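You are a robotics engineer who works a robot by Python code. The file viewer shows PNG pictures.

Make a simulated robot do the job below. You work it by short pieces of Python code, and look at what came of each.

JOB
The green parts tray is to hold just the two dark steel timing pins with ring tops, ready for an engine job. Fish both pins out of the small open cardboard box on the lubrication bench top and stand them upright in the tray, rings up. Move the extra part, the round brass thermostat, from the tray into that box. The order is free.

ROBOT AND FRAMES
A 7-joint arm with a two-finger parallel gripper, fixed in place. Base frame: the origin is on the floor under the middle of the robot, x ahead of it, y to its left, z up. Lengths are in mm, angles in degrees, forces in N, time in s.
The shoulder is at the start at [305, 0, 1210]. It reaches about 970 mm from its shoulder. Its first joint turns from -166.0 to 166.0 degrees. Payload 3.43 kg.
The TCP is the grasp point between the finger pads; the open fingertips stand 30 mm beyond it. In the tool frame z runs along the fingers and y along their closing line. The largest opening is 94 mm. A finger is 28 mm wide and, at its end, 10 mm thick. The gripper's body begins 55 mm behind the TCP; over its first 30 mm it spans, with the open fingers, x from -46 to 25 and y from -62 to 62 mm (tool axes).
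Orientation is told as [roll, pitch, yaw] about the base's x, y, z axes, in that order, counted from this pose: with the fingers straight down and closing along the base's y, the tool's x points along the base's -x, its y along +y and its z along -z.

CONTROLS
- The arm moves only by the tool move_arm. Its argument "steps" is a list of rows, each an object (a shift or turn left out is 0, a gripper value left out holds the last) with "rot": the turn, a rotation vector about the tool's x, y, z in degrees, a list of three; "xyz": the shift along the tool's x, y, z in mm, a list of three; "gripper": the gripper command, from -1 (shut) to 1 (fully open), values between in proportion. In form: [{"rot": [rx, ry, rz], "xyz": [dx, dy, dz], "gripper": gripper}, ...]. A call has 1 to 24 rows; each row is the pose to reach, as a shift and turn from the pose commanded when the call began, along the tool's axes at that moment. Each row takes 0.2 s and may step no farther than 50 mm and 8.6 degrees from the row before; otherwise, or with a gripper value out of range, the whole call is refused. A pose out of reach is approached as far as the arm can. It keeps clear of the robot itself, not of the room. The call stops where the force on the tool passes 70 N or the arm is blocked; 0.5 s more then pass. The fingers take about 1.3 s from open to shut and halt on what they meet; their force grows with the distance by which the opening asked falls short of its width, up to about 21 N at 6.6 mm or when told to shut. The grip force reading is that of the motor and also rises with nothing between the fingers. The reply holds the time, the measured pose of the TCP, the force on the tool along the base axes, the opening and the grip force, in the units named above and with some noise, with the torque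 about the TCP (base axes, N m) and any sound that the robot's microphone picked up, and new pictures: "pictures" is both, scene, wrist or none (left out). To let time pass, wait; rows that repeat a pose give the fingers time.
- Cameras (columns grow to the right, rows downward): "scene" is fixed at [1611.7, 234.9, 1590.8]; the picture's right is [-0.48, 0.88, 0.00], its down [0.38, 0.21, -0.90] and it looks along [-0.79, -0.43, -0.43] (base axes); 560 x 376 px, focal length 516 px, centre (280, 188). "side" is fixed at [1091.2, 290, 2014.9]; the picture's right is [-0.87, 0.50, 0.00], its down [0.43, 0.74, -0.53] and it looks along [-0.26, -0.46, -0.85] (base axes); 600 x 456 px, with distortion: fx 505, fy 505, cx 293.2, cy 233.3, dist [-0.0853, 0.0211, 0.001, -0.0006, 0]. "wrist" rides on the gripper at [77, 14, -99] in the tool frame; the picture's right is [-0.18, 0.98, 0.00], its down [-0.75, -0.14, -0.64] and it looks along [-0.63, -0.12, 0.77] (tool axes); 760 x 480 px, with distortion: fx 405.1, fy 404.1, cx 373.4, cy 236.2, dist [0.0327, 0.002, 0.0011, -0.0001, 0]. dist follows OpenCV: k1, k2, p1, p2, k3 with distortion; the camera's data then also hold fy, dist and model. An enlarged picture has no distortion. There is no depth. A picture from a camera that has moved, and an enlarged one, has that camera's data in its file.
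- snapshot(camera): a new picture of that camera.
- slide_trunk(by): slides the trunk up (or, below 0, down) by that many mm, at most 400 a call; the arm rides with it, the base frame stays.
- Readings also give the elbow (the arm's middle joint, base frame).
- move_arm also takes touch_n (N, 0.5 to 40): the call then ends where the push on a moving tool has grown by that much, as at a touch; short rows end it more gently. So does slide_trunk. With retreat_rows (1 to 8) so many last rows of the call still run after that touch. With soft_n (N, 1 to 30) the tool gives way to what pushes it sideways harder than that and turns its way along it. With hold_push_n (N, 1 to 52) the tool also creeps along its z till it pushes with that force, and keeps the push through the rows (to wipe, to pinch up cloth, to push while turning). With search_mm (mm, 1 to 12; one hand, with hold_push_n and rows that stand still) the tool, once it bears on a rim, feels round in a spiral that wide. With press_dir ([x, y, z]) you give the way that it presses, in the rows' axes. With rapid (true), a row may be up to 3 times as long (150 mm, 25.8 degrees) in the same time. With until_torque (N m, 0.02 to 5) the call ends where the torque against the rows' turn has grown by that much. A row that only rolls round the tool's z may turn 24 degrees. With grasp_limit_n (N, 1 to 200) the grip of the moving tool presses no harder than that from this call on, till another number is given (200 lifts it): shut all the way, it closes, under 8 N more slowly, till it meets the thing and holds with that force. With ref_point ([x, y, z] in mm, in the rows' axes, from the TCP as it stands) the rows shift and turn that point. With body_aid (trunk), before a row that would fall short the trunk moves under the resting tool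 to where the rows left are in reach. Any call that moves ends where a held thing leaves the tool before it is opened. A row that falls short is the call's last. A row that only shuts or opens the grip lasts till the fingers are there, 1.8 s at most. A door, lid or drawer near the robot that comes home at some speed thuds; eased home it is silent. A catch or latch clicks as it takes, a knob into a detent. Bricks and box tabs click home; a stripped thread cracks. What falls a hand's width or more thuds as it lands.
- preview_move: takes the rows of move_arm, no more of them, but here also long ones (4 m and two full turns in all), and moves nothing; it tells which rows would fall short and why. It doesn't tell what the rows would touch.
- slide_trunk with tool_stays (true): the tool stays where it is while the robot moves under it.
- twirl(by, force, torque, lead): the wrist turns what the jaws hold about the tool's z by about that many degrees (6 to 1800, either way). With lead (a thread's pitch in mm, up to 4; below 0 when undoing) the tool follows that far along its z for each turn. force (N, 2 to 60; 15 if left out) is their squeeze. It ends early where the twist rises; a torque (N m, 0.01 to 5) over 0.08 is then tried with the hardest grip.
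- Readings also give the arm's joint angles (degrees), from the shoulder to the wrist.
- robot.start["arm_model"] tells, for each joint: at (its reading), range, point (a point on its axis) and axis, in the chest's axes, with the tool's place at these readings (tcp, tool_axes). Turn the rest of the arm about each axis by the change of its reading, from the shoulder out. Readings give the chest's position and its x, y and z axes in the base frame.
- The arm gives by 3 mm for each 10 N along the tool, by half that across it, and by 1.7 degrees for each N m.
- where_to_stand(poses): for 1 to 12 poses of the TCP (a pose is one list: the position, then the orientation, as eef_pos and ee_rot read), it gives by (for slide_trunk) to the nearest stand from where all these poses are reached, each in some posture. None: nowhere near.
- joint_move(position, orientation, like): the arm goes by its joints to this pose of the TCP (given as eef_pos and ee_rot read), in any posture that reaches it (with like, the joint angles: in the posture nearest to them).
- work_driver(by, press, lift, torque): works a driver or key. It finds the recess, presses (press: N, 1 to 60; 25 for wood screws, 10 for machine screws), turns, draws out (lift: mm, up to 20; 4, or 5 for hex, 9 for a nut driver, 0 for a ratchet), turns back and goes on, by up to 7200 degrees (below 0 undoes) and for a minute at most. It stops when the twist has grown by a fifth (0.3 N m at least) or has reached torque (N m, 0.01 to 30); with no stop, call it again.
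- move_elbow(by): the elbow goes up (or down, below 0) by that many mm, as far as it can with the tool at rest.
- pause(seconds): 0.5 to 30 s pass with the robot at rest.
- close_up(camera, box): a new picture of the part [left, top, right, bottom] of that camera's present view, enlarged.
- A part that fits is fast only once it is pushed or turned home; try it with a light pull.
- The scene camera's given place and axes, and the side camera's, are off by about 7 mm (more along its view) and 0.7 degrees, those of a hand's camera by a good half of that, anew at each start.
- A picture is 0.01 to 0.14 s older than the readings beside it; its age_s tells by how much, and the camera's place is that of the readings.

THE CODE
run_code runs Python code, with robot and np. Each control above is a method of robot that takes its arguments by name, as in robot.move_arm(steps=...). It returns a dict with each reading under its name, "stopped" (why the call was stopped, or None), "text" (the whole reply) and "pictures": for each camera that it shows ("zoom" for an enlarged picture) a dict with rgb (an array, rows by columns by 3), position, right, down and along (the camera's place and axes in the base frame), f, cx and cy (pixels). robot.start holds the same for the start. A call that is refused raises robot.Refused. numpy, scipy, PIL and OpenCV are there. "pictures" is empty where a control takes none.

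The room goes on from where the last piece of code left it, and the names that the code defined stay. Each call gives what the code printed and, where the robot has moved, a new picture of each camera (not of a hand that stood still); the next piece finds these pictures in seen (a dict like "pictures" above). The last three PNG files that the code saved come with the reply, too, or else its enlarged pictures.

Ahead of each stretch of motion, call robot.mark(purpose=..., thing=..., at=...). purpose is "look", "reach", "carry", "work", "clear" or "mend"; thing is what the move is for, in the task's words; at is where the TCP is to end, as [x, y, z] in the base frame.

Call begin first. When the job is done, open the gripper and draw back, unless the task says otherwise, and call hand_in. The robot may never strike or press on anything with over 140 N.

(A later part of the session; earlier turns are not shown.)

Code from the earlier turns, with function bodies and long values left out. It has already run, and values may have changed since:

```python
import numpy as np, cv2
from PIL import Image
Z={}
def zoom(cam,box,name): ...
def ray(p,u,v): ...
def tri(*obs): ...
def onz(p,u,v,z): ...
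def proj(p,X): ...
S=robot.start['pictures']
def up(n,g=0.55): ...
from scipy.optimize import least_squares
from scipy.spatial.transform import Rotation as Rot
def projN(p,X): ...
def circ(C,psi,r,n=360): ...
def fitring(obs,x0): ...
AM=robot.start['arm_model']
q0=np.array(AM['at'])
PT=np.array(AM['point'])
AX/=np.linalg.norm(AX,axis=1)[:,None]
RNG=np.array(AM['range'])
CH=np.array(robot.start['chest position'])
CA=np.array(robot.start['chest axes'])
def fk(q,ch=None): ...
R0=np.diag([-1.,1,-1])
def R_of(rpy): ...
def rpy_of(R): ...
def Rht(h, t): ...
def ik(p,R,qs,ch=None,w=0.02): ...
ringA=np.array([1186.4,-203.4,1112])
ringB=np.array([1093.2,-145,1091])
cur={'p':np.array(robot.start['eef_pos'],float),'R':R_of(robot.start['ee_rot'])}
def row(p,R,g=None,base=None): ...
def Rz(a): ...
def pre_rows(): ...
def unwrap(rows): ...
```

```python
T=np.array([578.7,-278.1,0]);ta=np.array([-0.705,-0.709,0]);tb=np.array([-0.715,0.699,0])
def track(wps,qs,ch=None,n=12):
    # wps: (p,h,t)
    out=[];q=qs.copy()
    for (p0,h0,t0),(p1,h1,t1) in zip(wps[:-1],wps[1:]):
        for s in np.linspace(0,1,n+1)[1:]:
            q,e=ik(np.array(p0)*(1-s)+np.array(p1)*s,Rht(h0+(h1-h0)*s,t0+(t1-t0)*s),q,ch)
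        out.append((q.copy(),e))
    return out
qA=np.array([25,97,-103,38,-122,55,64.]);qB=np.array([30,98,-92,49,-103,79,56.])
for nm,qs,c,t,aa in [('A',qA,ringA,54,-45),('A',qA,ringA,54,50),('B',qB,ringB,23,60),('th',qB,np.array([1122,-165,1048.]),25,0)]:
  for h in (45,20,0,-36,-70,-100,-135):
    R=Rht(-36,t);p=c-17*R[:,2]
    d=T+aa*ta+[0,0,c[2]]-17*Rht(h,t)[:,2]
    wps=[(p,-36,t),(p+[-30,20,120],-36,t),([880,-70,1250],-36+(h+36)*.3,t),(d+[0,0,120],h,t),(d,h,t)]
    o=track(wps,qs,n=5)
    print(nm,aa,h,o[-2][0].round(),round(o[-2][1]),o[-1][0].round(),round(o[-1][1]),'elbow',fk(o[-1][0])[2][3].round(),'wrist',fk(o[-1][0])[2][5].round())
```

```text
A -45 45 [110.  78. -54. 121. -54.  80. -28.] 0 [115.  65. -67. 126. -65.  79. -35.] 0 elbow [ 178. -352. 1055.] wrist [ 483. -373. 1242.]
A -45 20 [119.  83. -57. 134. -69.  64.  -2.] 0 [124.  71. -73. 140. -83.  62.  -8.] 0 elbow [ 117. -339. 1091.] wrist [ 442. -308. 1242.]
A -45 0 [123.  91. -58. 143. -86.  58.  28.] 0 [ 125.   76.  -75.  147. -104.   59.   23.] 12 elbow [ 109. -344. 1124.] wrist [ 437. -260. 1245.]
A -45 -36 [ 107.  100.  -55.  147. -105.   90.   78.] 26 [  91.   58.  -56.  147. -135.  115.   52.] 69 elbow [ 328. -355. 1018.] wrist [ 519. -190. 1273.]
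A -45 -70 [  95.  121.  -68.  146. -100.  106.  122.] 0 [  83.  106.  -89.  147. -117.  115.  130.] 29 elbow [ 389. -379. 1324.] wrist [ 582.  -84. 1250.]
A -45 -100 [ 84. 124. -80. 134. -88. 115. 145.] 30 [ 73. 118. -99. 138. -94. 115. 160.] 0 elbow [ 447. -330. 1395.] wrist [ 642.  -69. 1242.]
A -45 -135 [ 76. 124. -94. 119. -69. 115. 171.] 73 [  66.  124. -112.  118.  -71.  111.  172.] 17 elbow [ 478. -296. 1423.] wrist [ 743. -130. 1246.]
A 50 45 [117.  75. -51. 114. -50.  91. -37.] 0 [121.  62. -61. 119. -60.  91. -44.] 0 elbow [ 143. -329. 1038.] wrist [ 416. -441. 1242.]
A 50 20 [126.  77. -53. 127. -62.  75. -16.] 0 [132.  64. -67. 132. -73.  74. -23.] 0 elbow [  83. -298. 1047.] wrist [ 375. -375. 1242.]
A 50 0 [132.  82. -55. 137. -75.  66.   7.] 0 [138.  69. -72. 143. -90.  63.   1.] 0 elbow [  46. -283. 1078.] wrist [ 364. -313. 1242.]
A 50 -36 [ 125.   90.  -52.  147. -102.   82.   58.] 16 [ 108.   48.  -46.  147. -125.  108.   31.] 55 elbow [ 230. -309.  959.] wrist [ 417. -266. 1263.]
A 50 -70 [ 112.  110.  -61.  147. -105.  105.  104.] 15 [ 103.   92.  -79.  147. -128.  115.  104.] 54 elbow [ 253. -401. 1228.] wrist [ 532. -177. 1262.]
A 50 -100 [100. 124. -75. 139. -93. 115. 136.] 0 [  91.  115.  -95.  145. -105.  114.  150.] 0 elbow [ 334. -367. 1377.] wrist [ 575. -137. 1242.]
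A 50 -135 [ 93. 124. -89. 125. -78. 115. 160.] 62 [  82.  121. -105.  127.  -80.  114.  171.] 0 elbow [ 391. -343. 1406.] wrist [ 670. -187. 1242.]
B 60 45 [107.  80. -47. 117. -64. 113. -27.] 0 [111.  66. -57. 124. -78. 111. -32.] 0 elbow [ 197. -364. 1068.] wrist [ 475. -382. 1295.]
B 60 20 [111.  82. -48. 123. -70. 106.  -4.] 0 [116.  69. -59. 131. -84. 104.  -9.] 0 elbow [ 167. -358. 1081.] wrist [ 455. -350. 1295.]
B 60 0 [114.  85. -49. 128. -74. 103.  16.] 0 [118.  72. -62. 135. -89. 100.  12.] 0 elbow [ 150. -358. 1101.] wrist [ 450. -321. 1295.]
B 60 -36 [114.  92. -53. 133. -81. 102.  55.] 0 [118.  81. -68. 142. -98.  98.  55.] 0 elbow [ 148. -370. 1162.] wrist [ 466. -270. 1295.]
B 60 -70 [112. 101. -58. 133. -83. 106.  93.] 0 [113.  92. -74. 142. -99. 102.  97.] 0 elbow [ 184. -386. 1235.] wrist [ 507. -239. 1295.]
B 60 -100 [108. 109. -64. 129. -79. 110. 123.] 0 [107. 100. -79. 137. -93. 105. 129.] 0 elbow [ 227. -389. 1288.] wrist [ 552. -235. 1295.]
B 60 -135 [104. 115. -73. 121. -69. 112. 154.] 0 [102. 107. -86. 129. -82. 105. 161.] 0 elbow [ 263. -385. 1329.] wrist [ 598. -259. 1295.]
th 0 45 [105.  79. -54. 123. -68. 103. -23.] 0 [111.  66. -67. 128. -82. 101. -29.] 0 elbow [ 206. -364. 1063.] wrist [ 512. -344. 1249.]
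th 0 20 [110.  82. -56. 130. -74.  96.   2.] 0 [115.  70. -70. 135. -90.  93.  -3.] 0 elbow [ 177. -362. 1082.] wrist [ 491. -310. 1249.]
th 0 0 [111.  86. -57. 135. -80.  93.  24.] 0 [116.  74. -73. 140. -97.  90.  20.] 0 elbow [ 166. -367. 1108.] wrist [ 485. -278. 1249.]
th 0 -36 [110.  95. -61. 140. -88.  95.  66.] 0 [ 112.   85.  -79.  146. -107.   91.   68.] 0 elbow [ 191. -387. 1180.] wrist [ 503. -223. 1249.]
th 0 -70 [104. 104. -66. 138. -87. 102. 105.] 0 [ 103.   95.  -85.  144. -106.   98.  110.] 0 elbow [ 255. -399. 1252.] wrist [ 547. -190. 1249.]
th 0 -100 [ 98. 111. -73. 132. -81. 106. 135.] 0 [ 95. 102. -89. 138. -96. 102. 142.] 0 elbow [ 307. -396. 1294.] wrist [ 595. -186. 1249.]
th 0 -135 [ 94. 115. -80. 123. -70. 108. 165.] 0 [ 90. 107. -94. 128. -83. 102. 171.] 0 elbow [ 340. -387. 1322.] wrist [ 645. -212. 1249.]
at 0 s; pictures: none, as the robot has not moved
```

```python
def best(p,R,qs,ch):
    # the posture near qs with the largest margin to the joint limits
    def f(q):
        a,b,_=fk(q,ch)
        m=np.minimum(q-RNG[:,0],RNG[:,1]-q)
        return np.r_[a-p,300*Rot.from_matrix(b@R.T).as_rotvec(),0.003*(q-qs),0.03*np.maximum(0,25-m)]
    r=least_squares(f,np.clip(qs,RNG[:,0]+.01,RNG[:,1]-.01),bounds=(RNG[:,0],RNG[:,1]))
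    q=r.x;return q,np.linalg.norm(r.fun[:6]),np.minimum(q-RNG[:,0],RNG[:,1]-q).min()
for dz in (0,80,150):
  ch=CH+[0,0,dz]
  print('trunk',dz)
  for t in (54,58):
    R=Rht(-36,t);q,e,m=best(ringA-17*R[:,2],R,qA,ch);print('  pickA',t,q.round(),round(e,1))
  for aa in(-55,):
   for h in (-80,-90,-100,-110,-120):
    for up_ in (0,100):
      R=Rht(h,56);d=T+aa*ta+[0,0,1112+up_]-17*R[:,2]
      q,e,m=best(d,R,np.array([73,118,-99,138,-94,110,160.]),ch)
      print('  A',aa,h,up_,q.round(),round(e,1),round(m),fk(q,ch)[2][3].round())
```

```text
trunk 0
  pickA 54 [  25.   97. -103.   38. -122.   55.   64.] 0.0
  pickA 58 [  27.   97. -105.   43. -128.   54.   71.] 0.0
  A -55 -80 0 [  76.  119.  -98.  147. -108.  110.  149.] 4.2 0 [ 429. -333. 1403.]
  A -55 -80 100 [ 85. 124. -78. 144. -98. 112. 136.] 0.0 0 [ 370. -326. 1440.]
  A -55 -90 0 [  72.  121. -101.  143. -100.  112.  156.] 0.0 3 [ 449. -321. 1408.]
  A -55 -90 100 [ 82. 124. -81. 139. -93. 115. 143.] 9.5 0 [ 390. -322. 1440.]
  A -55 -100 0 [  69.  122. -104.  137.  -93.  111.  162.] 0.0 2 [ 465. -307. 1417.]
  A -55 -100 100 [ 80. 124. -85. 135. -89. 115. 149.] 29.1 0 [ 401. -320. 1438.]
  A -55 -110 0 [  66.  124. -107.  132.  -85.  111.  167.] 0.0 0 [ 478. -295. 1425.]
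  A -55 -110 100 [ 77. 124. -89. 130. -84. 115. 156.] 44.6 0 [ 415. -317. 1435.]
  A -55 -120 0 [  64.  124. -110.  126.  -79.  112.  171.] 0.0 0 [ 487. -290. 1424.]
  A -55 -120 100 [ 75. 124. -94. 125. -78. 115. 163.] 55.9 0 [ 431. -313. 1433.]
trunk 80
  pickA 54 [  24.   91. -106.   37. -127.   51.   70.] 0.0
  pickA 58 [  26.   91. -108.   41. -133.   51.   77.] 0.0
  A -55 -80 0 [  68.  113. -115.  147. -119.  110.  158.] 1.1 0 [ 475. -338. 1432.]
  A -55 -80 100 [  78.  120.  -94.  147. -106.  110.  147.] 2.1 0 [ 415. -333. 1492.]
  A -55 -90 0 [  65.  114. -115.  142. -109.  110.  165.] 0.0 5 [ 494. -324. 1439.]
  A -55 -90 100 [ 74. 122. -97. 142. -98. 112. 154.] 0.0 2 [ 437. -320. 1499.]
  A -55 -100 0 [  62.  116. -117.  137. -100.  108.  170.] 0.0 2 [ 509. -310. 1450.]
  A -55 -100 100 [  70.  124. -100.  137.  -91.  112.  160.] 0.0 0 [ 454. -306. 1507.]
  A -55 -110 0 [  64.  111. -113.  131.  -95.  115.  172.] 6.7 0 [ 505. -327. 1417.]
  A -55 -110 100 [  68.  124. -103.  132.  -84.  114.  165.] 0.0 0 [ 467. -299. 1508.]
  A -55 -120 0 [  54.  124. -127.  124.  -81.   98.  172.] 16.9 0 [ 532. -263. 1495.]
  A -55 -120 100 [  66.  124. -106.  126.  -78.  114.  170.] 0.0 0 [ 477. -295. 1506.]
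trunk 150
  pickA 54 [  22.   85. -108.   31. -129.   46.   72.] 0.0
  pickA 58 [  23.   85. -110.   36. -136.   46.   80.] 0.0
  A -55 -80 0 [  64.  105. -126.  144. -128.  111.  163.] 0.0 3 [ 504. -343. 1440.]
  A -55 -80 100 [  71.  116. -109.  147. -114.  109.  155.] 4.4 0 [ 460. -335. 1524.]
  A -55 -90 0 [  61.  106. -125.  139. -117.  110.  170.] 0.0 2 [ 522. -329. 1449.]
  A -55 -90 100 [  68.  117. -110.  143. -106.  110.  162.] 0.0 4 [ 477. -324. 1529.]
  A -55 -100 0 [  62.  102. -121.  134. -110.  115.  172.] 2.1 0 [ 519. -336. 1425.]
  A -55 -100 100 [  64.  119. -112.  137.  -97.  109.  168.] 0.0 4 [ 493. -309. 1539.]
  A -55 -110 0 [  63.  102. -118.  127. -104.  115.  172.] 18.0 0 [ 516. -339. 1423.]
  A -55 -110 100 [  61.  121. -115.  132.  -89.  107.  172.] 0.0 0 [ 505. -295. 1551.]
  A -55 -120 0 [  63.  101. -117.  121.  -97.  115.  172.] 34.2 0 [ 516. -339. 1422.]
  A -55 -120 100 [  58.  124. -120.  125.  -80.  104.  172.] 10.0 0 [ 513. -276. 1569.]
at 0 s; pictures: none, as the robot has not moved
```

```python
print('top corner',tri((S['scene'],336,27),(S['side'],460,26)))
def seq(c,t,aa,h,lift=110):
    R=Rht(-36,t);p=c-17*R[:,2]
    d=T+aa*ta+[0,0,c[2]]-17*Rht(h,t)[:,2]
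    W=[(p+[0,0,100],-36,t),(p,-36,t),(p+[-20,10,120],-36,t),([900,-70,1250],-36+(h+36)*.25,t),([780,-90,1250],-36+(h+36)*.5,t),((d+[780,-90,1250])/2+[0,0,60],-36+(h+36)*.75,t),(d+[0,0,lift],h,t),(d+[0,0,lift/2],h,t),(d,h,t)]
    return [row(a,Rht(b,c_)) for a,b,c_ in W]
for nm,c,t,aa in [('A',ringA,54,-50),('A',ringA,54,50),('B',ringB,23,60),('B',ringB,23,-60),('th',np.array([1122,-165,1048.]),25,0)]:
  for h in (45,25,10,-36,-80,-95,-110):
    r=robot.preview_move(steps=unwrap(pre_rows()+seq(c,t,aa,h)))
    print(nm,aa,h,r['text'][:150])
```

```text
top corner (array([ 374.7, -288. , 1401.2]), [3.1, 3.1])
A -50 45 every row is in reach
A -50 25 every row is in reach
A -50 10 every row is in reach
A -50 -36 would fall short: row 10, 11, 12 (row 10: joint 4 at its end (1 is at the shoulder); short by 97.0 mm and 0.0 degrees; the last pose is in reach with 
A -50 -80 would fall short: row 9, 10, 11, 12 (row 9: the arm would meet the robot's body; short by 71.0 mm and 9.0 degrees; the last pose is in reach with the 
A -50 -95 would fall short: row 8, 9, 10, 11, 12 (row 8: the arm would meet the robot's body; short by 23.0 mm and 3.0 degrees; another posture of the arm reach
A -50 -110 would fall short: row 8, 9, 10, 11, 12 (row 8: the arm would meet the robot's body; short by 52.0 mm and 10.0 degrees; another posture of the arm reac
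A 50 45 every row is in reach
A 50 25 would fall short: row 12 (row 12: the arm would meet the robot's body; short by 36.0 mm and 0.0 degrees; another posture of the arm reaches the last p
A 50 10 would fall short: row 10, 11 (row 10: the arm would meet the robot's body; short by 83.0 mm and 6.0 degrees; another posture of the arm reaches the la
A 50 -36 would fall short: row 9, 10, 11, 12 (row 9: joint 4 at its end (1 is at the shoulder); short by 21.0 mm and 0.0 degrees; the last pose is in reach wit
A 50 -80 would fall short: row 9, 10, 11, 12 (row 9: the arm would meet the robot's body; short by 85.0 mm and 8.0 degrees; the last pose is in reach with the 
A 50 -95 would fall short: row 8, 9, 10, 11, 12 (row 8: the arm would meet the robot's body; short by 23.0 mm and 3.0 degrees; the last pose is in reach with t
A 50 -110 would fall short: row 8, 9, 10, 11, 12 (row 8: the arm would meet the robot's body; short by 52.0 mm and 10.0 degrees; another posture of the arm reac
B 60 45 every row is in reach
B 60 25 every row is in reach
B 60 10 every row is in reach
B 60 -36 would fall short: row 10 (row 10: the arm would meet the robot's body; short by 21.0 mm and 0.0 degrees; another posture of the arm reaches the last p
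B 60 -80 would fall short: row 10 (row 10: the arm would meet the robot's body; short by 35.0 mm and 2.0 degrees; another posture of the arm reaches the last p
B 60 -95 would fall short: row 10 (row 10: the arm would meet the robot's body; short by 30.0 mm and 3.0 degrees; another posture of the arm reaches the last p
B 60 -110 would fall short: row 9, 10, 11, 12 (row 9: the arm would meet the robot's body; short by 37.0 mm and 4.0 degrees; another posture of the arm reaches 
B -60 45 every row is in reach
B -60 25 every row is in reach
B -60 10 every row is in reach
B -60 -36 every row is in reach
B -60 -80 every row is in reach
B -60 -95 would fall short: row 10 (row 10: the arm would meet the robot's body; short by 56.0 mm and 9.0 degrees; another posture of the arm reaches the last p
B -60 -110 would fall short: row 10, 11 (row 10: the arm would meet the robot's body; short by 84.0 mm and 22.0 degrees; another posture of the arm reaches the l
th 0 45 every row is in reach
th 0 25 every row is in reach
th 0 10 every row is in reach
th 0 -36 every row is in reach
th 0 -80 every row is in reach
th 0 -95 every row is in reach
th 0 -110 would fall short: row 10 (row 10: the arm would meet the robot's body; short by 104.0 mm and 18.0 degrees; another posture of the arm reaches the last
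at 0 s; pictures: scene, wrist, side
```

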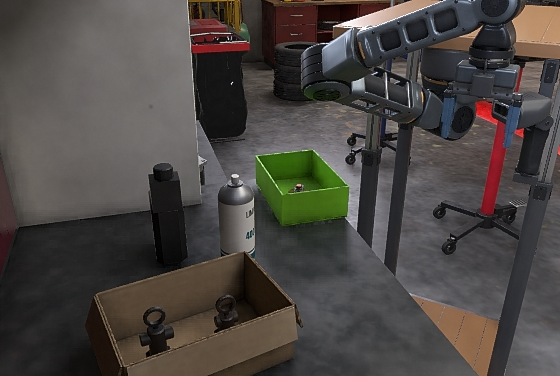

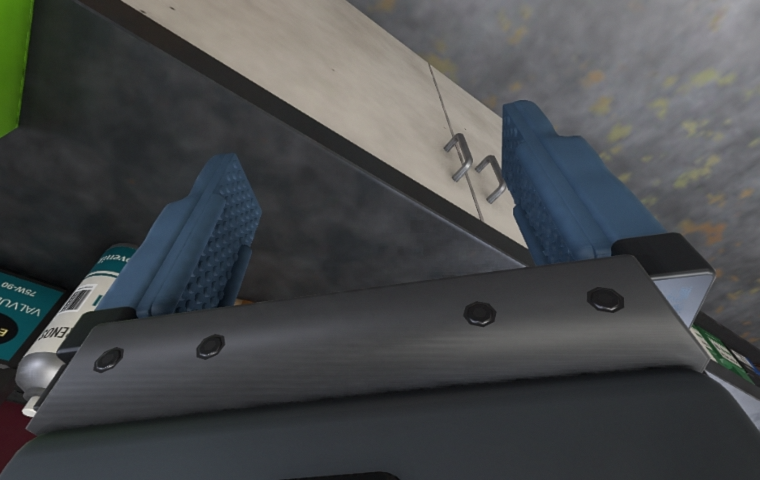

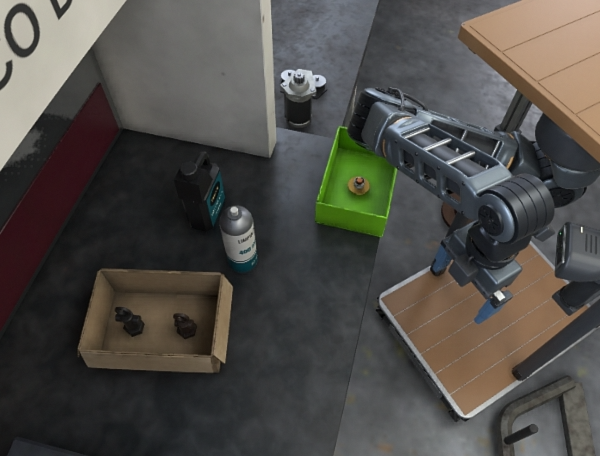

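```python
from scipy.interpolate import PchipInterpolator, CubicSpline
def spline(W,dmax=42,amax=7.8,ease=True):
    # W: list of (p,h,t); returns poses spaced within the row limits, eased at both ends
    X=np.array([list(w[0])+[w[1],w[2]] for w in W],float)
    seg=[max(np.linalg.norm(b[:3]-a[:3])/dmax,np.linalg.norm(b[3:]-a[3:])/amax,1e-3) for a,b in zip(X[:-1],X[1:])]
    s=np.r_[0,np.cumsum(seg)];f=PchipInterpolator(s,X)
    ss=np.linspace(0,s[-1],600);Y=f(ss);dY=np.diff(Y,axis=0)
    c=np.r_[0,np.cumsum(np.maximum(np.linalg.norm(dY[:,:3],axis=1)/dmax,np.linalg.norm(dY[:,3:],axis=1)/amax))]
    L=c[-1]
    e0,e1=(ease,ease) if isinstance(ease,bool) else ease
    head=[0.4,0.75] if e0 else [];tail=[0.75,0.45,0.2] if e1 else []
    n=max(0,int(np.ceil(L-sum(head)-sum(tail))))
    w=np.array(head+[1]*n+tail);u=np.cumsum(w)/w.sum()*L
    return [(y[:3],y[3],y[4]) for y in f(np.interp(u,c,ss))]
def segd(P,a,b):
    t=np.clip((P-a)@(b-a)/((b-a)@(b-a)),0,1);return np.linalg.norm(P-(a+np.outer(t,b-a)),axis=1)
def boxd(P,c,e1,h1,e2,h2,ztop):
    d=P-np.array(c);return np.linalg.norm(np.stack([np.maximum(abs(d@e1)-h1,0),np.maximum(abs(d@e2)-h2,0),np.maximum(P[:,2]-ztop,0)],1),axis=1)
bu=np.array([0.853,-0.522,0]);bv=np.array([0.522,0.853,0]);BC=np.array([1133.5,-173,0])
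def clear(q,ch=None):
    p,R,J=fk(q,ch)
    P=np.vstack([np.linspace(J[1],J[3],15),np.linspace(J[3],J[5],15)])
    can=np.hypot(np.maximum(np.linalg.norm(P[:,:2]-[916,-239],axis=1)-33,0),np.maximum(P[:,2]-1216,0)).min()
    tray=boxd(P,T,ta,120,tb,80,1091).min()
    bench=np.hypot(np.maximum((P-[616,-131,0])@tb,0),np.maximum(P[:,2]-1012,0)).min()
    part=segd(P*[1,1,0],np.array([700,-497,0.]),np.array([1000,-790,0.])).min()-26
    return np.array([can,tray,bench,part])
def sim(poses,q,ch=None,v=False):
    m=np.full(4,1e9)
    for p,h,t in poses:
        q,e=ik(p,Rht(h,t),q,ch);c=clear(q,ch);m=np.minimum(m,c)
        if v:print(p.round(),round(h),round(t),q.round(),round(e),fk(q,ch)[2][3].round(),c.round())
    return q,m.round()
tB=23
pB=ringB-17*Rht(-36,tB)[:,2]
W0=[(cur['p'],180,0),([900,10,1290],60,8),(pB-85*Rht(-36,tB)[:,2],-36,tB)]
P0=spline(W0);print(len(P0))
for dz in(0,80):
    ch=CH+[0,0,dz]
    q,m=sim(P0,q0,ch);print(dz,q.round(),m)
    q,m=sim(spline([P0[-1],(pB,-36,tB)]),q,ch);print(q.round(),m)
    d=T-60*ta+[0,0,1091]-17*Rht(45,tB)[:,2]
    W1=[(pB,-36,tB),(pB+[-3,2,115],-36,tB),([930,-95,1240],-15,tB),([760,-140,1235],20,tB),(d+[0,0,95],45,tB),(d,45,tB)]
    q,m=sim(spline(W1),q,ch,True);print(m)
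```

```text
31
0 [  31.  110. -102.   53.  -86.   80.   57.] [181. 217. 293. 276.]
[  28.  103. -105.   46.  -89.   75.   54.] [120. 183. 260. 311.]
[1088. -141. 1123.] -36 23 [  28.  104. -104.   45.  -88.   76.   53.] 0 [ 669. -152. 1298.] [130. 188. 266. 321.]
[1088. -141. 1153.] -36 23 [  27.  106. -103.   42.  -87.   78.   51.] 0 [ 668. -144. 1310.] [149. 198. 275. 328.]
[1087. -140. 1193.] -36 23 [  25.  108. -103.   38.  -86.   81.   48.] 0 [ 669. -130. 1326.] [177. 211. 287. 342.]
[1076. -135. 1227.] -35 23 [  26.  111. -101.   40.  -85.   83.   48.] 0 [ 660. -134. 1346.] [202. 224. 299. 339.]
[1039. -121. 1234.] -30 23 [ 35. 114. -98.  58. -83.  82.  53.] 0 [ 629. -181. 1369.] [216. 235. 309. 298.]
[1000. -109. 1237.] -25 23 [ 42. 116. -95.  71. -82.  80.  55.] 0 [ 599. -214. 1385.] [230. 243. 316. 275.]
[ 961.  -99. 1239.] -20 23 [ 48. 118. -92.  82. -81.  79.  55.] 0 [ 570. -240. 1397.] [243. 249. 321. 262.]
[ 921.  -95. 1240.] -14 23 [ 55. 118. -88.  91. -80.  77.  53.] 0 [ 540. -266. 1403.] [255. 253. 324. 255.]
[ 883. -100. 1240.] -6 23 [ 62. 118. -83.  99. -78.  76.  48.] 0 [ 507. -293. 1401.] [262. 254. 325. 251.]
[ 848. -108. 1239.] 1 23 [ 68. 116. -79. 105. -77.  75.  41.] 0 [ 476. -317. 1393.] [267. 251. 323. 251.]
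[ 814. -119. 1238.] 9 23 [ 73. 114. -75. 110. -75.  75.  33.] 0 [ 445. -339. 1381.] [275. 247. 319. 252.]
[ 779. -133. 1236.] 16 23 [ 79. 111. -72. 114. -73.  76.  25.] 0 [ 412. -358. 1364.] [287. 240. 313. 253.]
[ 742. -148. 1234.] 23 23 [ 84. 107. -68. 118. -70.  78.  16.] 0 [ 377. -375. 1344.] [303. 233. 306. 255.]
[ 708. -170. 1231.] 29 23 [ 90. 104. -65. 121. -68.  80.   7.] 0 [ 341. -387. 1322.] [319. 228. 296. 253.]
[ 676. -193. 1226.] 35 23 [ 95. 100. -63. 122. -66.  83.  -2.] 0 [ 307. -395. 1299.] [338. 227. 285. 245.]
[ 644. -217. 1219.] 40 23 [ 99.  97. -62. 123. -64.  87. -11.] 0 [ 275. -398. 1275.] [357. 228. 269. 230.]
[ 617. -240. 1203.] 45 23 [103.  93. -62. 123. -63.  90. -19.] 0 [ 246. -399. 1249.] [372. 230. 249. 219.]
[ 616. -240. 1163.] 45 23 [104.  90. -66. 126. -68.  88. -19.] 0 [ 240. -399. 1222.] [355. 202. 225. 218.]
[ 616. -240. 1133.] 45 23 [105.  87. -69. 128. -71.  87. -20.] 0 [ 236. -399. 1202.] [345. 180. 208. 218.]
[ 616. -240. 1115.] 45 23 [105.  85. -71. 128. -74.  86. -20.] 0 [ 234. -398. 1191.] [339. 166. 198. 218.]
[ 616. -240. 1107.] 45 23 [105.  85. -72. 129. -75.  86. -20.] 0 [ 233. -398. 1185.] [337. 160. 194. 218.]
[130. 160. 194. 218.]
80 [ 34. 102. -98.  59. -96.  78.  62.] [184. 257. 335. 252.]
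[  30.   95. -101.   48.  -99.   72.   58.] [124. 221. 283. 290.]
[1088. -141. 1123.] -36 23 [  30.   96. -100.   48.  -98.   73.   57.] 0 [ 671. -166. 1326.] [133. 227. 299. 306.]
[1088. -141. 1153.] -36 23 [ 30.  98. -99.  48. -97.  75.  56.] 0 [ 670. -164. 1341.] [154. 239. 318. 309.]
[1087. -140. 1193.] -36 23 [ 29. 101. -98.  46. -95.  78.  54.] 0 [ 669. -159. 1361.] [182. 254. 332. 314.]
[1076. -135. 1227.] -35 23 [ 31. 104. -97.  50. -94.  80.  55.] 0 [ 661. -167. 1381.] [208. 267. 345. 306.]
[1039. -121. 1234.] -30 23 [ 38. 106. -95.  65. -93.  80.  58.] 0 [ 634. -208. 1396.] [220. 275. 352. 271.]
[1000. -109. 1237.] -25 23 [ 44. 107. -93.  77. -92.  79.  60.] 0 [ 609. -239. 1407.] [232. 281. 357. 248.]
[ 961.  -99. 1239.] -20 23 [ 49. 108. -90.  88. -92.  78.  60.] 0 [ 583. -265. 1414.] [243. 285. 361. 234.]
[ 921.  -95. 1240.] -14 23 [ 55. 108. -88.  97. -91.  77.  58.] 0 [ 555. -290. 1418.] [254. 287. 363. 227.]
[ 883. -100. 1240.] -6 23 [ 61. 108. -85. 105. -90.  76.  53.] 0 [ 523. -316. 1416.] [262. 287. 363. 226.]
[ 848. -108. 1239.] 1 23 [ 67. 107. -82. 111. -88.  75.  46.] 0 [ 491. -338. 1409.] [267. 285. 361. 230.]
[ 814. -119. 1238.] 9 23 [ 72. 105. -80. 116. -86.  74.  38.] 0 [ 457. -358. 1399.] [275. 281. 357. 235.]
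[ 779. -133. 1236.] 16 23 [ 78. 103. -77. 120. -84.  74.  29.] 0 [ 421. -375. 1386.] [287. 275. 352. 242.]
[ 742. -148. 1234.] 23 23 [ 84. 100. -75. 124. -81.  75.  19.] 0 [ 381. -389. 1370.] [303. 269. 344. 249.]
[ 708. -170. 1231.] 29 23 [ 90.  97. -73. 126. -78.  77.   9.] 0 [ 341. -398. 1351.] [319. 267. 335. 250.]
[ 676. -193. 1226.] 35 23 [ 96.  94. -72. 128. -75.  79.  -1.] 0 [ 301. -402. 1331.] [338. 267. 321. 245.]
[ 644. -217. 1219.] 40 23 [101.  91. -71. 128. -72.  82. -11.] 0 [ 264. -402. 1311.] [357. 266. 306. 230.]
[ 617. -240. 1203.] 45 23 [106.  88. -71. 128. -72.  84. -21.] 0 [ 231. -398. 1288.] [372. 255. 290. 219.]
[ 616. -240. 1163.] 45 23 [107.  85. -76. 130. -77.  83. -22.] 0 [ 226. -396. 1263.] [355. 224. 267. 218.]
[ 616. -240. 1133.] 45 23 [107.  82. -80. 130. -81.  81. -22.] 0 [ 222. -394. 1243.] [345. 201. 251. 218.]
[ 616. -240. 1115.] 45 23 [108.  81. -82. 130. -83.  81. -23.] 0 [ 220. -392. 1232.] [339. 186. 242. 218.]
[ 616. -240. 1107.] 45 23 [108.  80. -83. 130. -84.  80. -23.] 0 [ 220. -391. 1227.] [337. 179. 237. 218.]
[133. 179. 237. 218.]
at 0 s; pictures: none, as the robot has not moved
```

```python
cur['g']=1.0;cur['h']=180.;cur['t']=0.
def gw(w):return w/47-1
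def mkrows(poses,g=None):
    n=len(poses)
    if g is None:G=[None]*n
    elif np.isscalar(g):G=[g]*n
    else:G=list(g)
    return unwrap([row(p,Rht(h,t),gg) for (p,h,t),gg in zip(poses,G)])
def stepsz(rows):
    X=np.vstack([np.zeros(3)]+[r['xyz'] for r in rows]);V=np.vstack([np.zeros(3)]+[r['rot'] for r in rows])
    Rr=Rot.from_rotvec(V,degrees=True)
    return np.linalg.norm(np.diff(X,axis=0),axis=1).max().round(1),np.linalg.norm(np.diff(V,axis=0),axis=1).max().round(1),np.degrees((Rr[:-1].inv()*Rr[1:]).magnitude()).max().round(1)
last=None
def go(poses,g=None,check=True,**kw):
    global last
    rows=mkrows(poses,g)
    if check:
        t=robot.preview_move(steps=rows)['text']
        if 'every row' not in t:raise RuntimeError(t)
    r=robot.move_arm(steps=rows,**kw);last=r
    p,h,t=poses[-1]
    if r['stopped']:
        cur['p']=np.array(r['eef_pos'],float);cur['R']=R_of(r['ee_rot'])
    else:
        cur['p']=np.array(p,float);cur['R']=Rht(h,t)
    cur['h']=h;cur['t']=t
    print(r['text']);print('off',(np.array(r['eef_pos'])-p).round(1),np.degrees(Rot.from_matrix(R_of(r['ee_rot'])@Rht(h,t).T).as_rotvec()).round(2))
    return r
def here():return (cur['p'].copy(),cur['h'],cur['t'])
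zB=Rht(-36,tB)[:,2]
pre=pB-80*zB+[0,0,0]
W=[here(),([890,10,1280],75,9),(pre+[-8,6,6],-7,20)]
P=spline(W,amax=8.3,ease=(True,False));print(len(P),stepsz(mkrows(P)))
print(robot.preview_move(steps=mkrows(P))['text'] if len(P)<=24 else 'long')
for p in P[-4:]:print(p)
```

```text
24 (np.float64(24.6), np.float64(8.4), np.float64(8.1))
every row is in reach
(array([1005.69862976,  -75.81243601, 1221.88475056]), np.float64(17.108072482303), np.float64(16.364983516368742))
(array([1021.9468812 ,  -89.18679243, 1210.37498889]), np.float64(9.067924412097891), np.float64(17.549184627691744))
(array([1038.22665877, -102.83180832, 1198.46276804]), np.float64(1.0320355714178786), np.float64(18.761958229354182))
(array([1054.53751205, -116.72239849, 1186.28897078]), np.float64(-7.0000000000000036), np.float64(20.0))
at 0 s; pictures: scene, wrist, side
```

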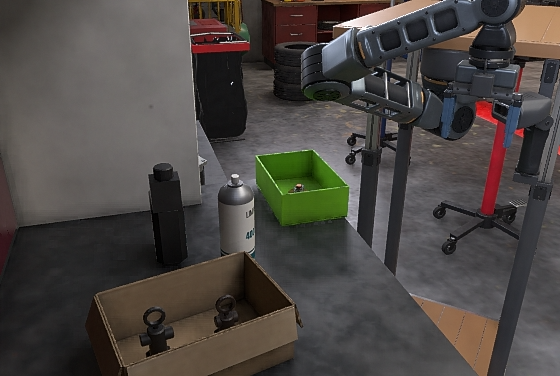

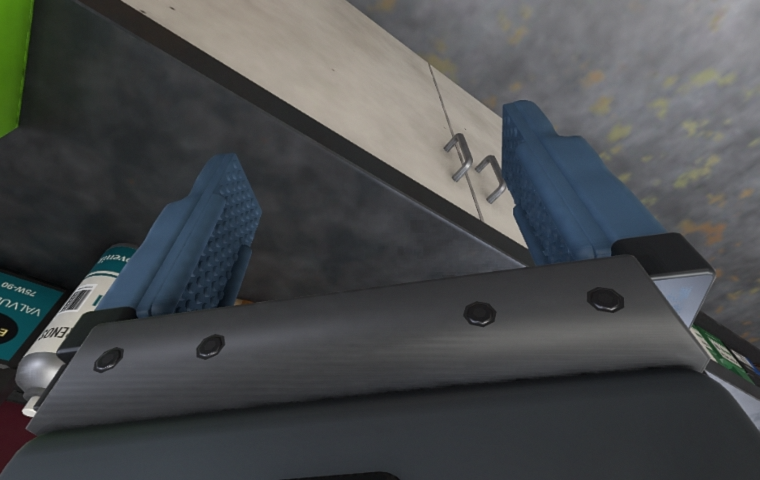

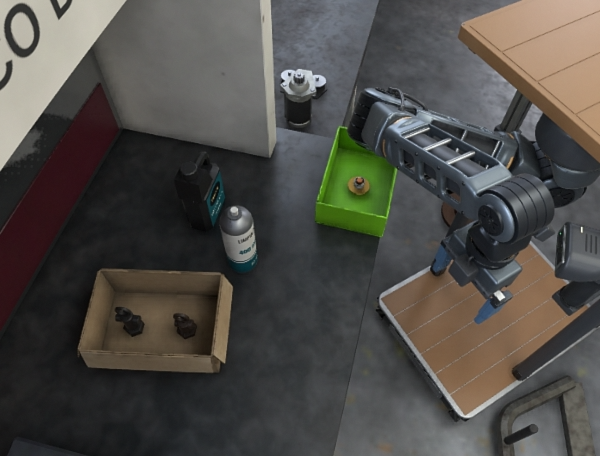

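```python
robot.mark(purpose='reach',thing='nearer timing pin in the cardboard box',at=[float(x) for x in pB])
G=np.r_[np.ones(10),np.linspace(1,gw(48),14)]
r=go(P,G,check=False)
```

```text
clock: 6.0
eef_pos: [1051.2, -114.6, 1188.2]
ee_rot: [-0.1, 19.9, 172.8]
wrist_force: [0.9, -0.3, 0.3]
wrist_torque: [0.02, 0.01, 0.05]
gripper_width: 48.1
finger_force: 0.0
joint angles: [36.5, 109.0, -96.0, 57.1, -80.0, 77.8, 28.2]
elbow: [635.3, -194.2, 1336.1]
joints allow a turn about the tool's z of: [140.0, -200.0]
trunk travel left (down, up): [-325.0, 165.0]
chest position: [307.1, -0.4, 1208.3]
chest axes: [[1.0, 0.0, -0.0017], [0.0, 1.0, 0.0003], [0.0017, -0.0003, 1.0]]
off [-3.3  2.1  1.9] [ 0.11  0.09 -0.17]
at 6 s; pictures: scene, wrist, side
```

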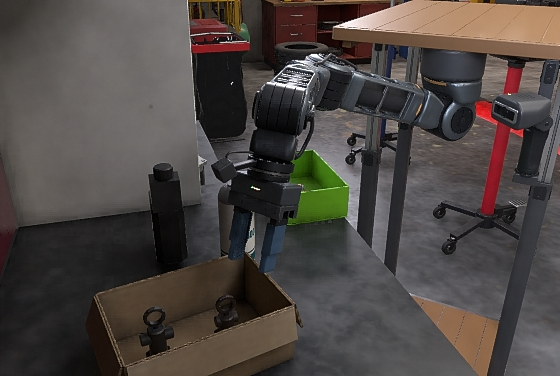

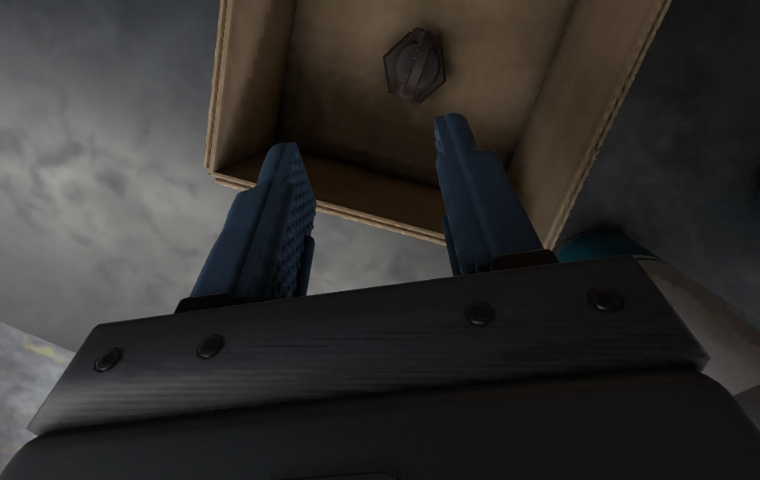

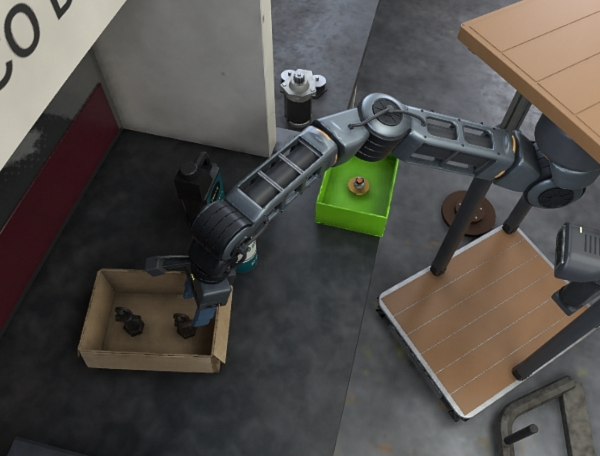

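```python
def bright(n,k=2.5):
    a=Z[n]['rgb'].astype(float)/255
    return (np.clip(a*k,0,1)**0.8*255).astype(np.uint8)
w=zoom('wrist',[350,10,490,130],'w_B')
print(proj('w_B',ringB),proj('w_B',ringB+[0,0,15.5]),proj('w_B',[ringB[0],ringB[1],1070]),proj('w_B',[ringB[0],ringB[1],1025]))
Image.fromarray(bright('w_B')).save('w_B.png')
zoom('scene',[205,195,305,335],'c_f');zoom('side',[160,270,240,345],'s_f')
Image.fromarray(bright('c_f',1.8)).save('c_f.png');Image.fromarray(bright('s_f',1.8)).save('s_f.png')
r=robot.snapshot(camera='wrist');print(r['text'])
```

```text
w_B (479, 760, 3) {'position': array([1088.5, -135.9, 1307.6]), 'right': array([-0.2926, -0.9542, -0.0617]), 'down': array([-0.9017,  0.2539,  0.35  ]), 'along': array([-0.3183,  0.1581, -0.9347]), 'f': 1633.4, 'cx': 192.9, 'cy': 906.5, 'age_s': 0.054}
[362.13508492 232.2645112 ] [366.94367728 227.36254549] [356.63443088 237.87197704] [347.63107282 247.05016249]
c_f (376, 560, 3) {'position': array([1611.7,  234.9, 1590.8]), 'right': array([-0.4812,  0.8766,  0.    ]), 'down': array([ 0.3768,  0.2068, -0.9029]), 'along': array([-0.7915, -0.4345, -0.4298]), 'f': 1387.2, 'cx': 347.1, 'cy': -18.8, 'age_s': 0.108}
s_f (453, 600, 3) {'position': array([1091.2,  290. , 2014.9]), 'right': array([-0.8661,  0.4998,  0.    ]), 'down': array([ 0.4251,  0.7367, -0.526 ]), 'along': array([-0.2629, -0.4556, -0.8505]), 'f': 3015.6, 'cx': 860.1, 'cy': -219.8, 'age_s': 0.096}
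taken
at 6 s; pictures: w_B.png, c_f.png, s_f.png
```

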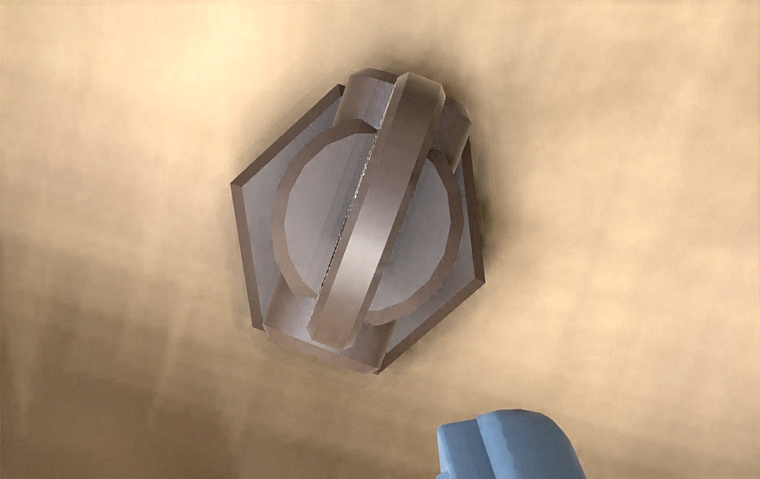

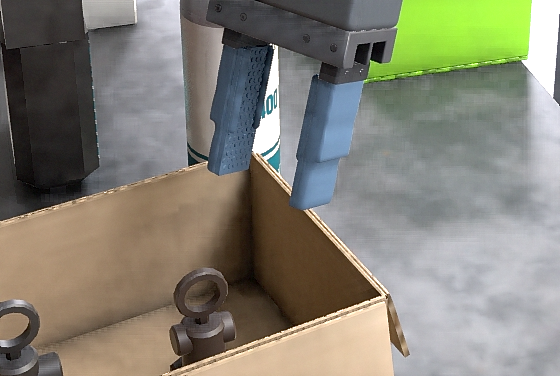

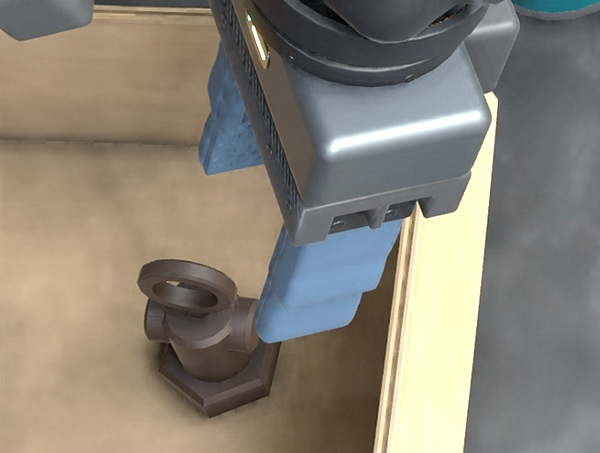

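```python
print(onz('w_B',377,212,1091),onz('w_B',424,78,1091),onz('w_B',331,346,1091))
d=onz('w_B',424,78,1091)-onz('w_B',331,346,1091);print(np.degrees(np.arctan2(d[1],d[0])),np.linalg.norm(d))
def pose(r):return np.array(r['eef_pos'],float),R_of(r['ee_rot'])
def overlay(n,r,k=2.0,extra=[]):
    p,R=pose(r);w=r['gripper_width']/2
    im=np.ascontiguousarray(bright(n,k))
    for s in(-1,1):
        Q=np.array([[-14,s*w,-10],[-14,s*w,30],[14,s*w,30],[14,s*w,-10]]);Q2=np.array([[-14,s*w,30],[-14,s*(w+10),30],[14,s*(w+10),30],[14,s*w,30]])
        for q in(Q,Q2):
            U=projN(n,p+q@R.T);cv2.polylines(im,[(U*16).astype(np.int32)],False,(255,0,0),1,cv2.LINE_AA,4)
    for e in extra:
        U=projN(n,e);cv2.polylines(im,[(U*16).astype(np.int32)],False,(0,255,255),1,cv2.LINE_AA,4)
    Image.fromarray(im).save(n+'_o.png')
zoom('wrist',[220,70,540,270],'w_f')
for n in('w_f','c_f','s_f'):overlay(n,last)
```

```text
[1094.9 -147.3 1091. ] [1107.4 -156.3 1091. ] [1081.6 -137.9 1091. ]
-35.4956412774968 31.68911485037109
w_f (479, 760, 3) {'position': array([1088.5, -135.9, 1307.6]), 'right': array([-0.2926, -0.9542, -0.0617]), 'down': array([-0.9017,  0.2539,  0.35  ]), 'along': array([-0.3183,  0.1581, -0.9347]), 'f': 967.3, 'cx': 364.4, 'cy': 397.1, 'age_s': 0.054}
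at 6 s; pictures: w_f_o.png, c_f_o.png, s_f_o.png
```

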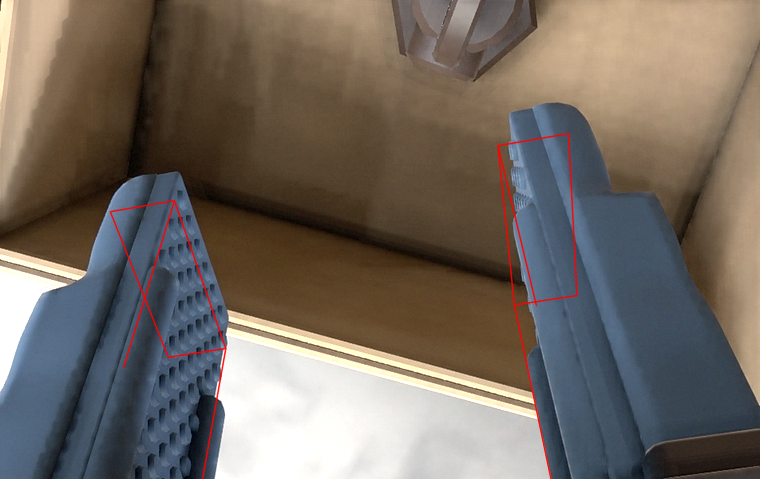

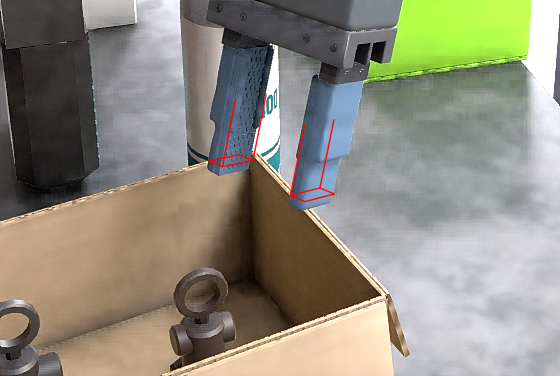

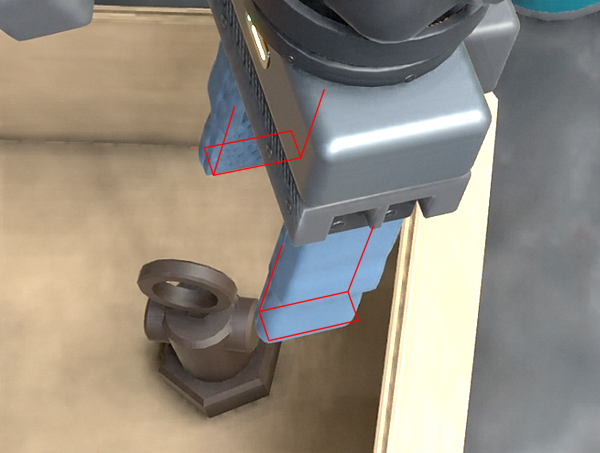

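```python
p,R=pose(last)
for nm,o in [('far inner front',[('c_f',219,176),('s_f',206,174)]),('near outer front',[('c_f',301,210),('s_f',263,343)]),('near outer back',[('c_f',330,203),('s_f',353,323)])]:
    X,e=tri(*o);print(nm,X,e,(R.T@(X-p)).round(1))
def ontool(n,u,v,p,R,ax,val):
    o,d=ray(Z[n],u,v);o=R.T@(o-p);d=R.T@d
    return (o+d*(val-o[ax])/d[ax]).round(1)
for z in(30,33,36):
    print(z,ontool('w_f',177,172,p,R,2,z),ontool('w_f',227,322,p,R,2,z),ontool('w_f',510,111,p,R,2,z))
print(R.T@(Z['w_f']['position']-p))
print(tri(('w_B',377,212),('c_pins',433,86),('s_pins',437,211)),tri(('w_B',377,212),('c_pins',433,86)),tri(('w_B',377,212),('s_pins',437,211)))
```

```text
far inner front [1072.7 -144.2 1158.9] [1.3, 1.3] [13.6 26.7 36. ]
near outer front [1080.2  -85.5 1159.7] [0.4, 0.4] [ 13.9 -32.4  35.4]
near outer back [1053.8  -82.5 1149.3] [0.3, 0.3] [-14.6 -32.1  36.1]
30 [ 18.3 -22.2  30. ] [ -8.9 -22.3  30. ] [18.8 26.2 30. ]
33 [ 16.9 -23.1  33. ] [-10.9 -23.2  33. ] [17.4 26.5 33. ]
36 [ 15.6 -24.   36. ] [-12.9 -24.1  36. ] [16.  26.7 36. ]
[ 77.94769753  16.28470991 -98.79425425]
(array([1093.5, -146.2, 1091. ]), [1.7, 1.3, 0.6]) (array([1094. , -146. , 1091.4]), [1.5, 1.5]) (array([1093.9, -147.4, 1088.6]), [1.0, 1.0])
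at 6 s; pictures: none, as the robot has not moved
```

```python
p0,R0_=pose(robot.start);Z['w0']=S['wrist']
im=S['wrist']['rgb'];Image.fromarray(np.hstack([cv2.resize(im[130:250,180:290],None,fx=4,fy=4,interpolation=cv2.INTER_CUBIC),cv2.resize(im[80:200,470:580],None,fx=4,fy=4,interpolation=cv2.INTER_CUBIC)])).save('w0.png')
for z in(27,30,33,36):
    print(z,ontool('w0',236,153,p0,R0_,2,z),ontool('w0',262,209,p0,R0_,2,z),ontool('w0',503,105,p0,R0_,2,z))
X,e=tri(('c_hand',435,347),('s_hand',262,406));print(X,e,R0_.T@(X-p0))
```

```text
27 [ 19.7 -44.1  27. ] [ -4.6 -43.9  27. ] [19.9 46.2 27. ]
30 [ 18.4 -45.5  30. ] [ -6.5 -45.3  30. ] [18.6 46.9 30. ]
33 [ 17.  -46.9  33. ] [ -8.4 -46.7  33. ] [17.2 47.7 33. ]
36 [ 15.6 -48.3  36. ] [-10.4 -48.   36. ] [15.9 48.4 36. ]
[ 692.4  179.3 1270.5] [2.9, 2.9] [-6.73261997 54.16730789 38.51732837]
at 6 s; pictures: w0.png
```

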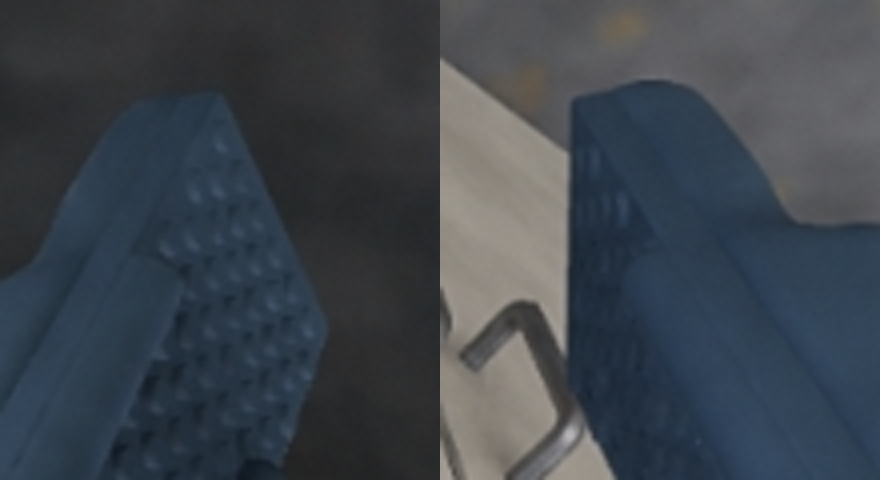

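```python
ringB=np.array([1094.3,-146.5,1091]);hB=-35.5
RB=Rht(hB,tB);pB=ringB-22.5*RB[:,2]
comp=np.array([2.0,-0.5,-1.0])
W=[here(),(pB+comp-38*RB[:,2],-32,tB),(pB+comp,hB,tB)]
P=spline(W,dmax=22,amax=7.5);print(len(P),stepsz(mkrows(P)))
robot.mark(purpose='reach',thing='ring of the nearer timing pin',at=[float(x) for x in pB])
r=go(P,gw(40))
```

```text
8 (np.float64(20.9), np.float64(7.1), np.float64(7.1))
clock: 8.0
eef_pos: [1087.0, -141.6, 1111.6]
ee_rot: [0.2, 22.8, 144.5]
wrist_force: [-0.2, -0.3, 0.3]
wrist_torque: [0.01, 0.01, 0.02]
gripper_width: 40.2
finger_force: 0.1
joint angles: [29.2, 104.1, -105.2, 47.5, -87.9, 74.9, 54.4]
elbow: [667.2, -159.8, 1294.1]
joints allow a turn about the tool's z of: [110.0, -220.0]
trunk travel left (down, up): [-325.0, 165.0]
chest position: [307.2, -0.3, 1208.3]
chest axes: [[1.0, 0.0, -0.0018], [0.0, 1.0, 0.0002], [0.0018, -0.0002, 1.0]]
off [-2.1  0.3  0.9] [-0.03  0.27 -0.08]
at 8 s; pictures: scene, wrist, side
```

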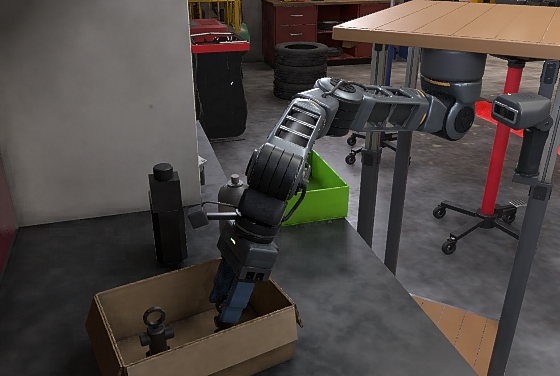

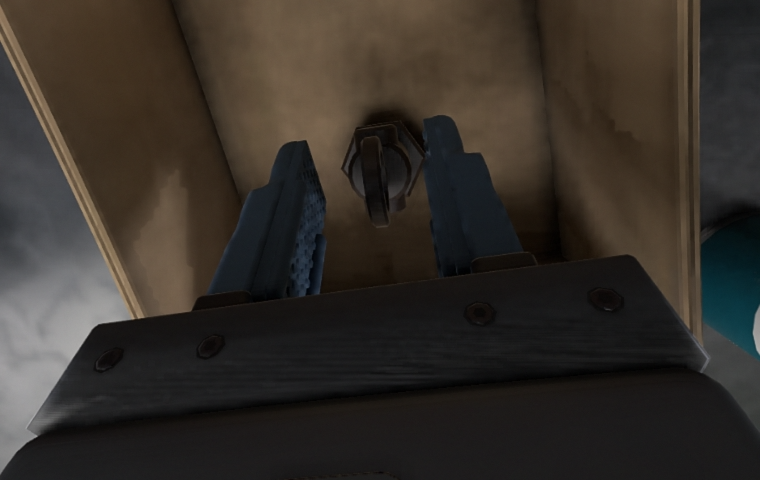

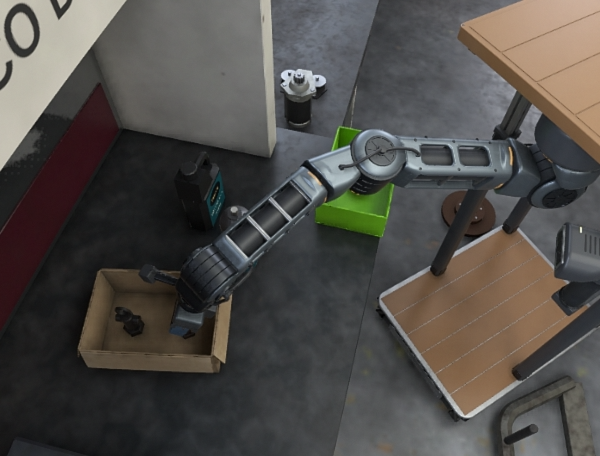

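```python
zoom('wrist',[270,95,490,245],'w_B2');zoom('scene',[195,270,265,340],'c_B2')
overlay('w_B2',last,3,[circ(ringB,hB,15.8)]);overlay('c_B2',last,3,[circ(ringB,hB,15.8)])
```

```text
w_B2 (479, 760, 3) {'position': array([1105.9, -172.2, 1232.4]), 'right': array([-0.71  , -0.701 , -0.0664]), 'down': array([-0.6842,  0.6646,  0.3002]), 'along': array([-0.1663,  0.2585, -0.9516]), 'f': 1293.8, 'cx': 358.9, 'cy': 450.8, 'age_s': 0.052}
c_B2 (376, 560, 3) {'position': array([1611.7,  234.9, 1590.8]), 'right': array([-0.4812,  0.8766,  0.    ]), 'down': array([ 0.3768,  0.2068, -0.9029]), 'along': array([-0.7915, -0.4345, -0.4298]), 'f': 2774.5, 'cx': 548.6, 'cy': -440.5, 'age_s': 0.105}
at 8 s; pictures: c_B2.png, w_B2_o.png, c_B2_o.png
```

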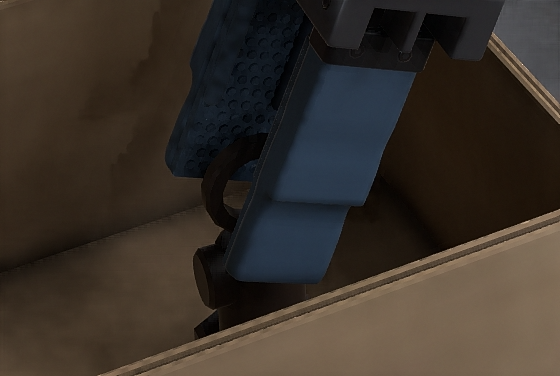

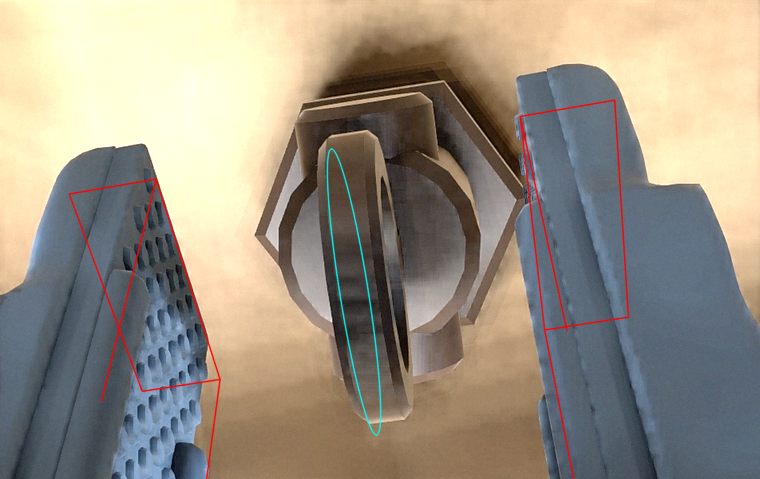

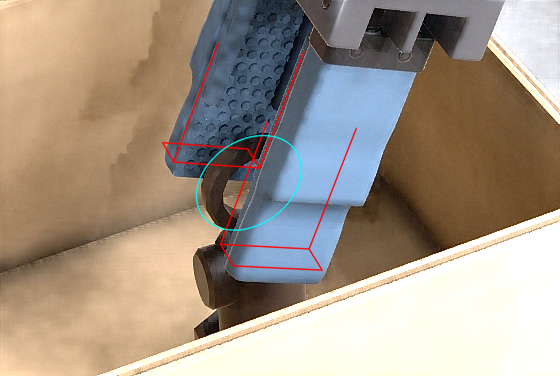

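```python
p,R=pose(last)
f1=ontool('w_B2',146,145,p,R,2,36);f2=ontool('w_B2',517,77,p,R,2,36)
a=R.T@(onz('w_B2',347,135,1091)-p);b=R.T@(onz('w_B2',386,420,1091)-p)
print(f1,f2,a,b)
dy=(a[1]+b[1])/2-(f1[1]+f2[1])/2;dx=(a[0]+b[0])/2-((f1[0]+f2[0])/2-14);print(dx,dy)
assert abs(dy)<3.5
robot.mark(purpose='reach',thing='grip the ring of the nearer timing pin',at=[float(x) for x in pB])
tgt=cur['p']+dy*R[:,1]
r=go([(tgt,hB,tB)]*3,[gw(24),-1,-1])
```

```text
[ 15.3 -21.6  36. ] [15.7 20.6 36. ] [15.73158053  1.69440898 28.96508851] [-13.64152378   0.63545959  16.61400073]
-0.45497162282000936 1.6649342850953794
clock: 9.0
eef_pos: [1085.8, -142.6, 1110.8]
ee_rot: [0.2, 22.8, 144.5]
wrist_force: [-0.8, 0.3, 1.7]
mean force: [-0.32, -0.15, 0.05]
wrist_torque: [-0.01, -0.03, -0.04]
gripper_width: 11.7
finger_force: 21.1
joint angles: [29.4, 104.2, -105.2, 47.9, -87.9, 74.9, 54.6]
elbow: [668.0, -161.4, 1298.4]
joints allow a turn about the tool's z of: [110.0, -220.0]
trunk travel left (down, up): [-325.0, 165.0]
chest position: [307.2, -0.3, 1208.3]
chest axes: [[1.0, 0.0, -0.0018], [0.0, 1.0, 0.0002], [0.0018, -0.0002, 1.0]]
off [-2.4  0.6  0.1] [-0.03  0.27 -0.08]
at 9 s; pictures: scene, wrist, side
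```

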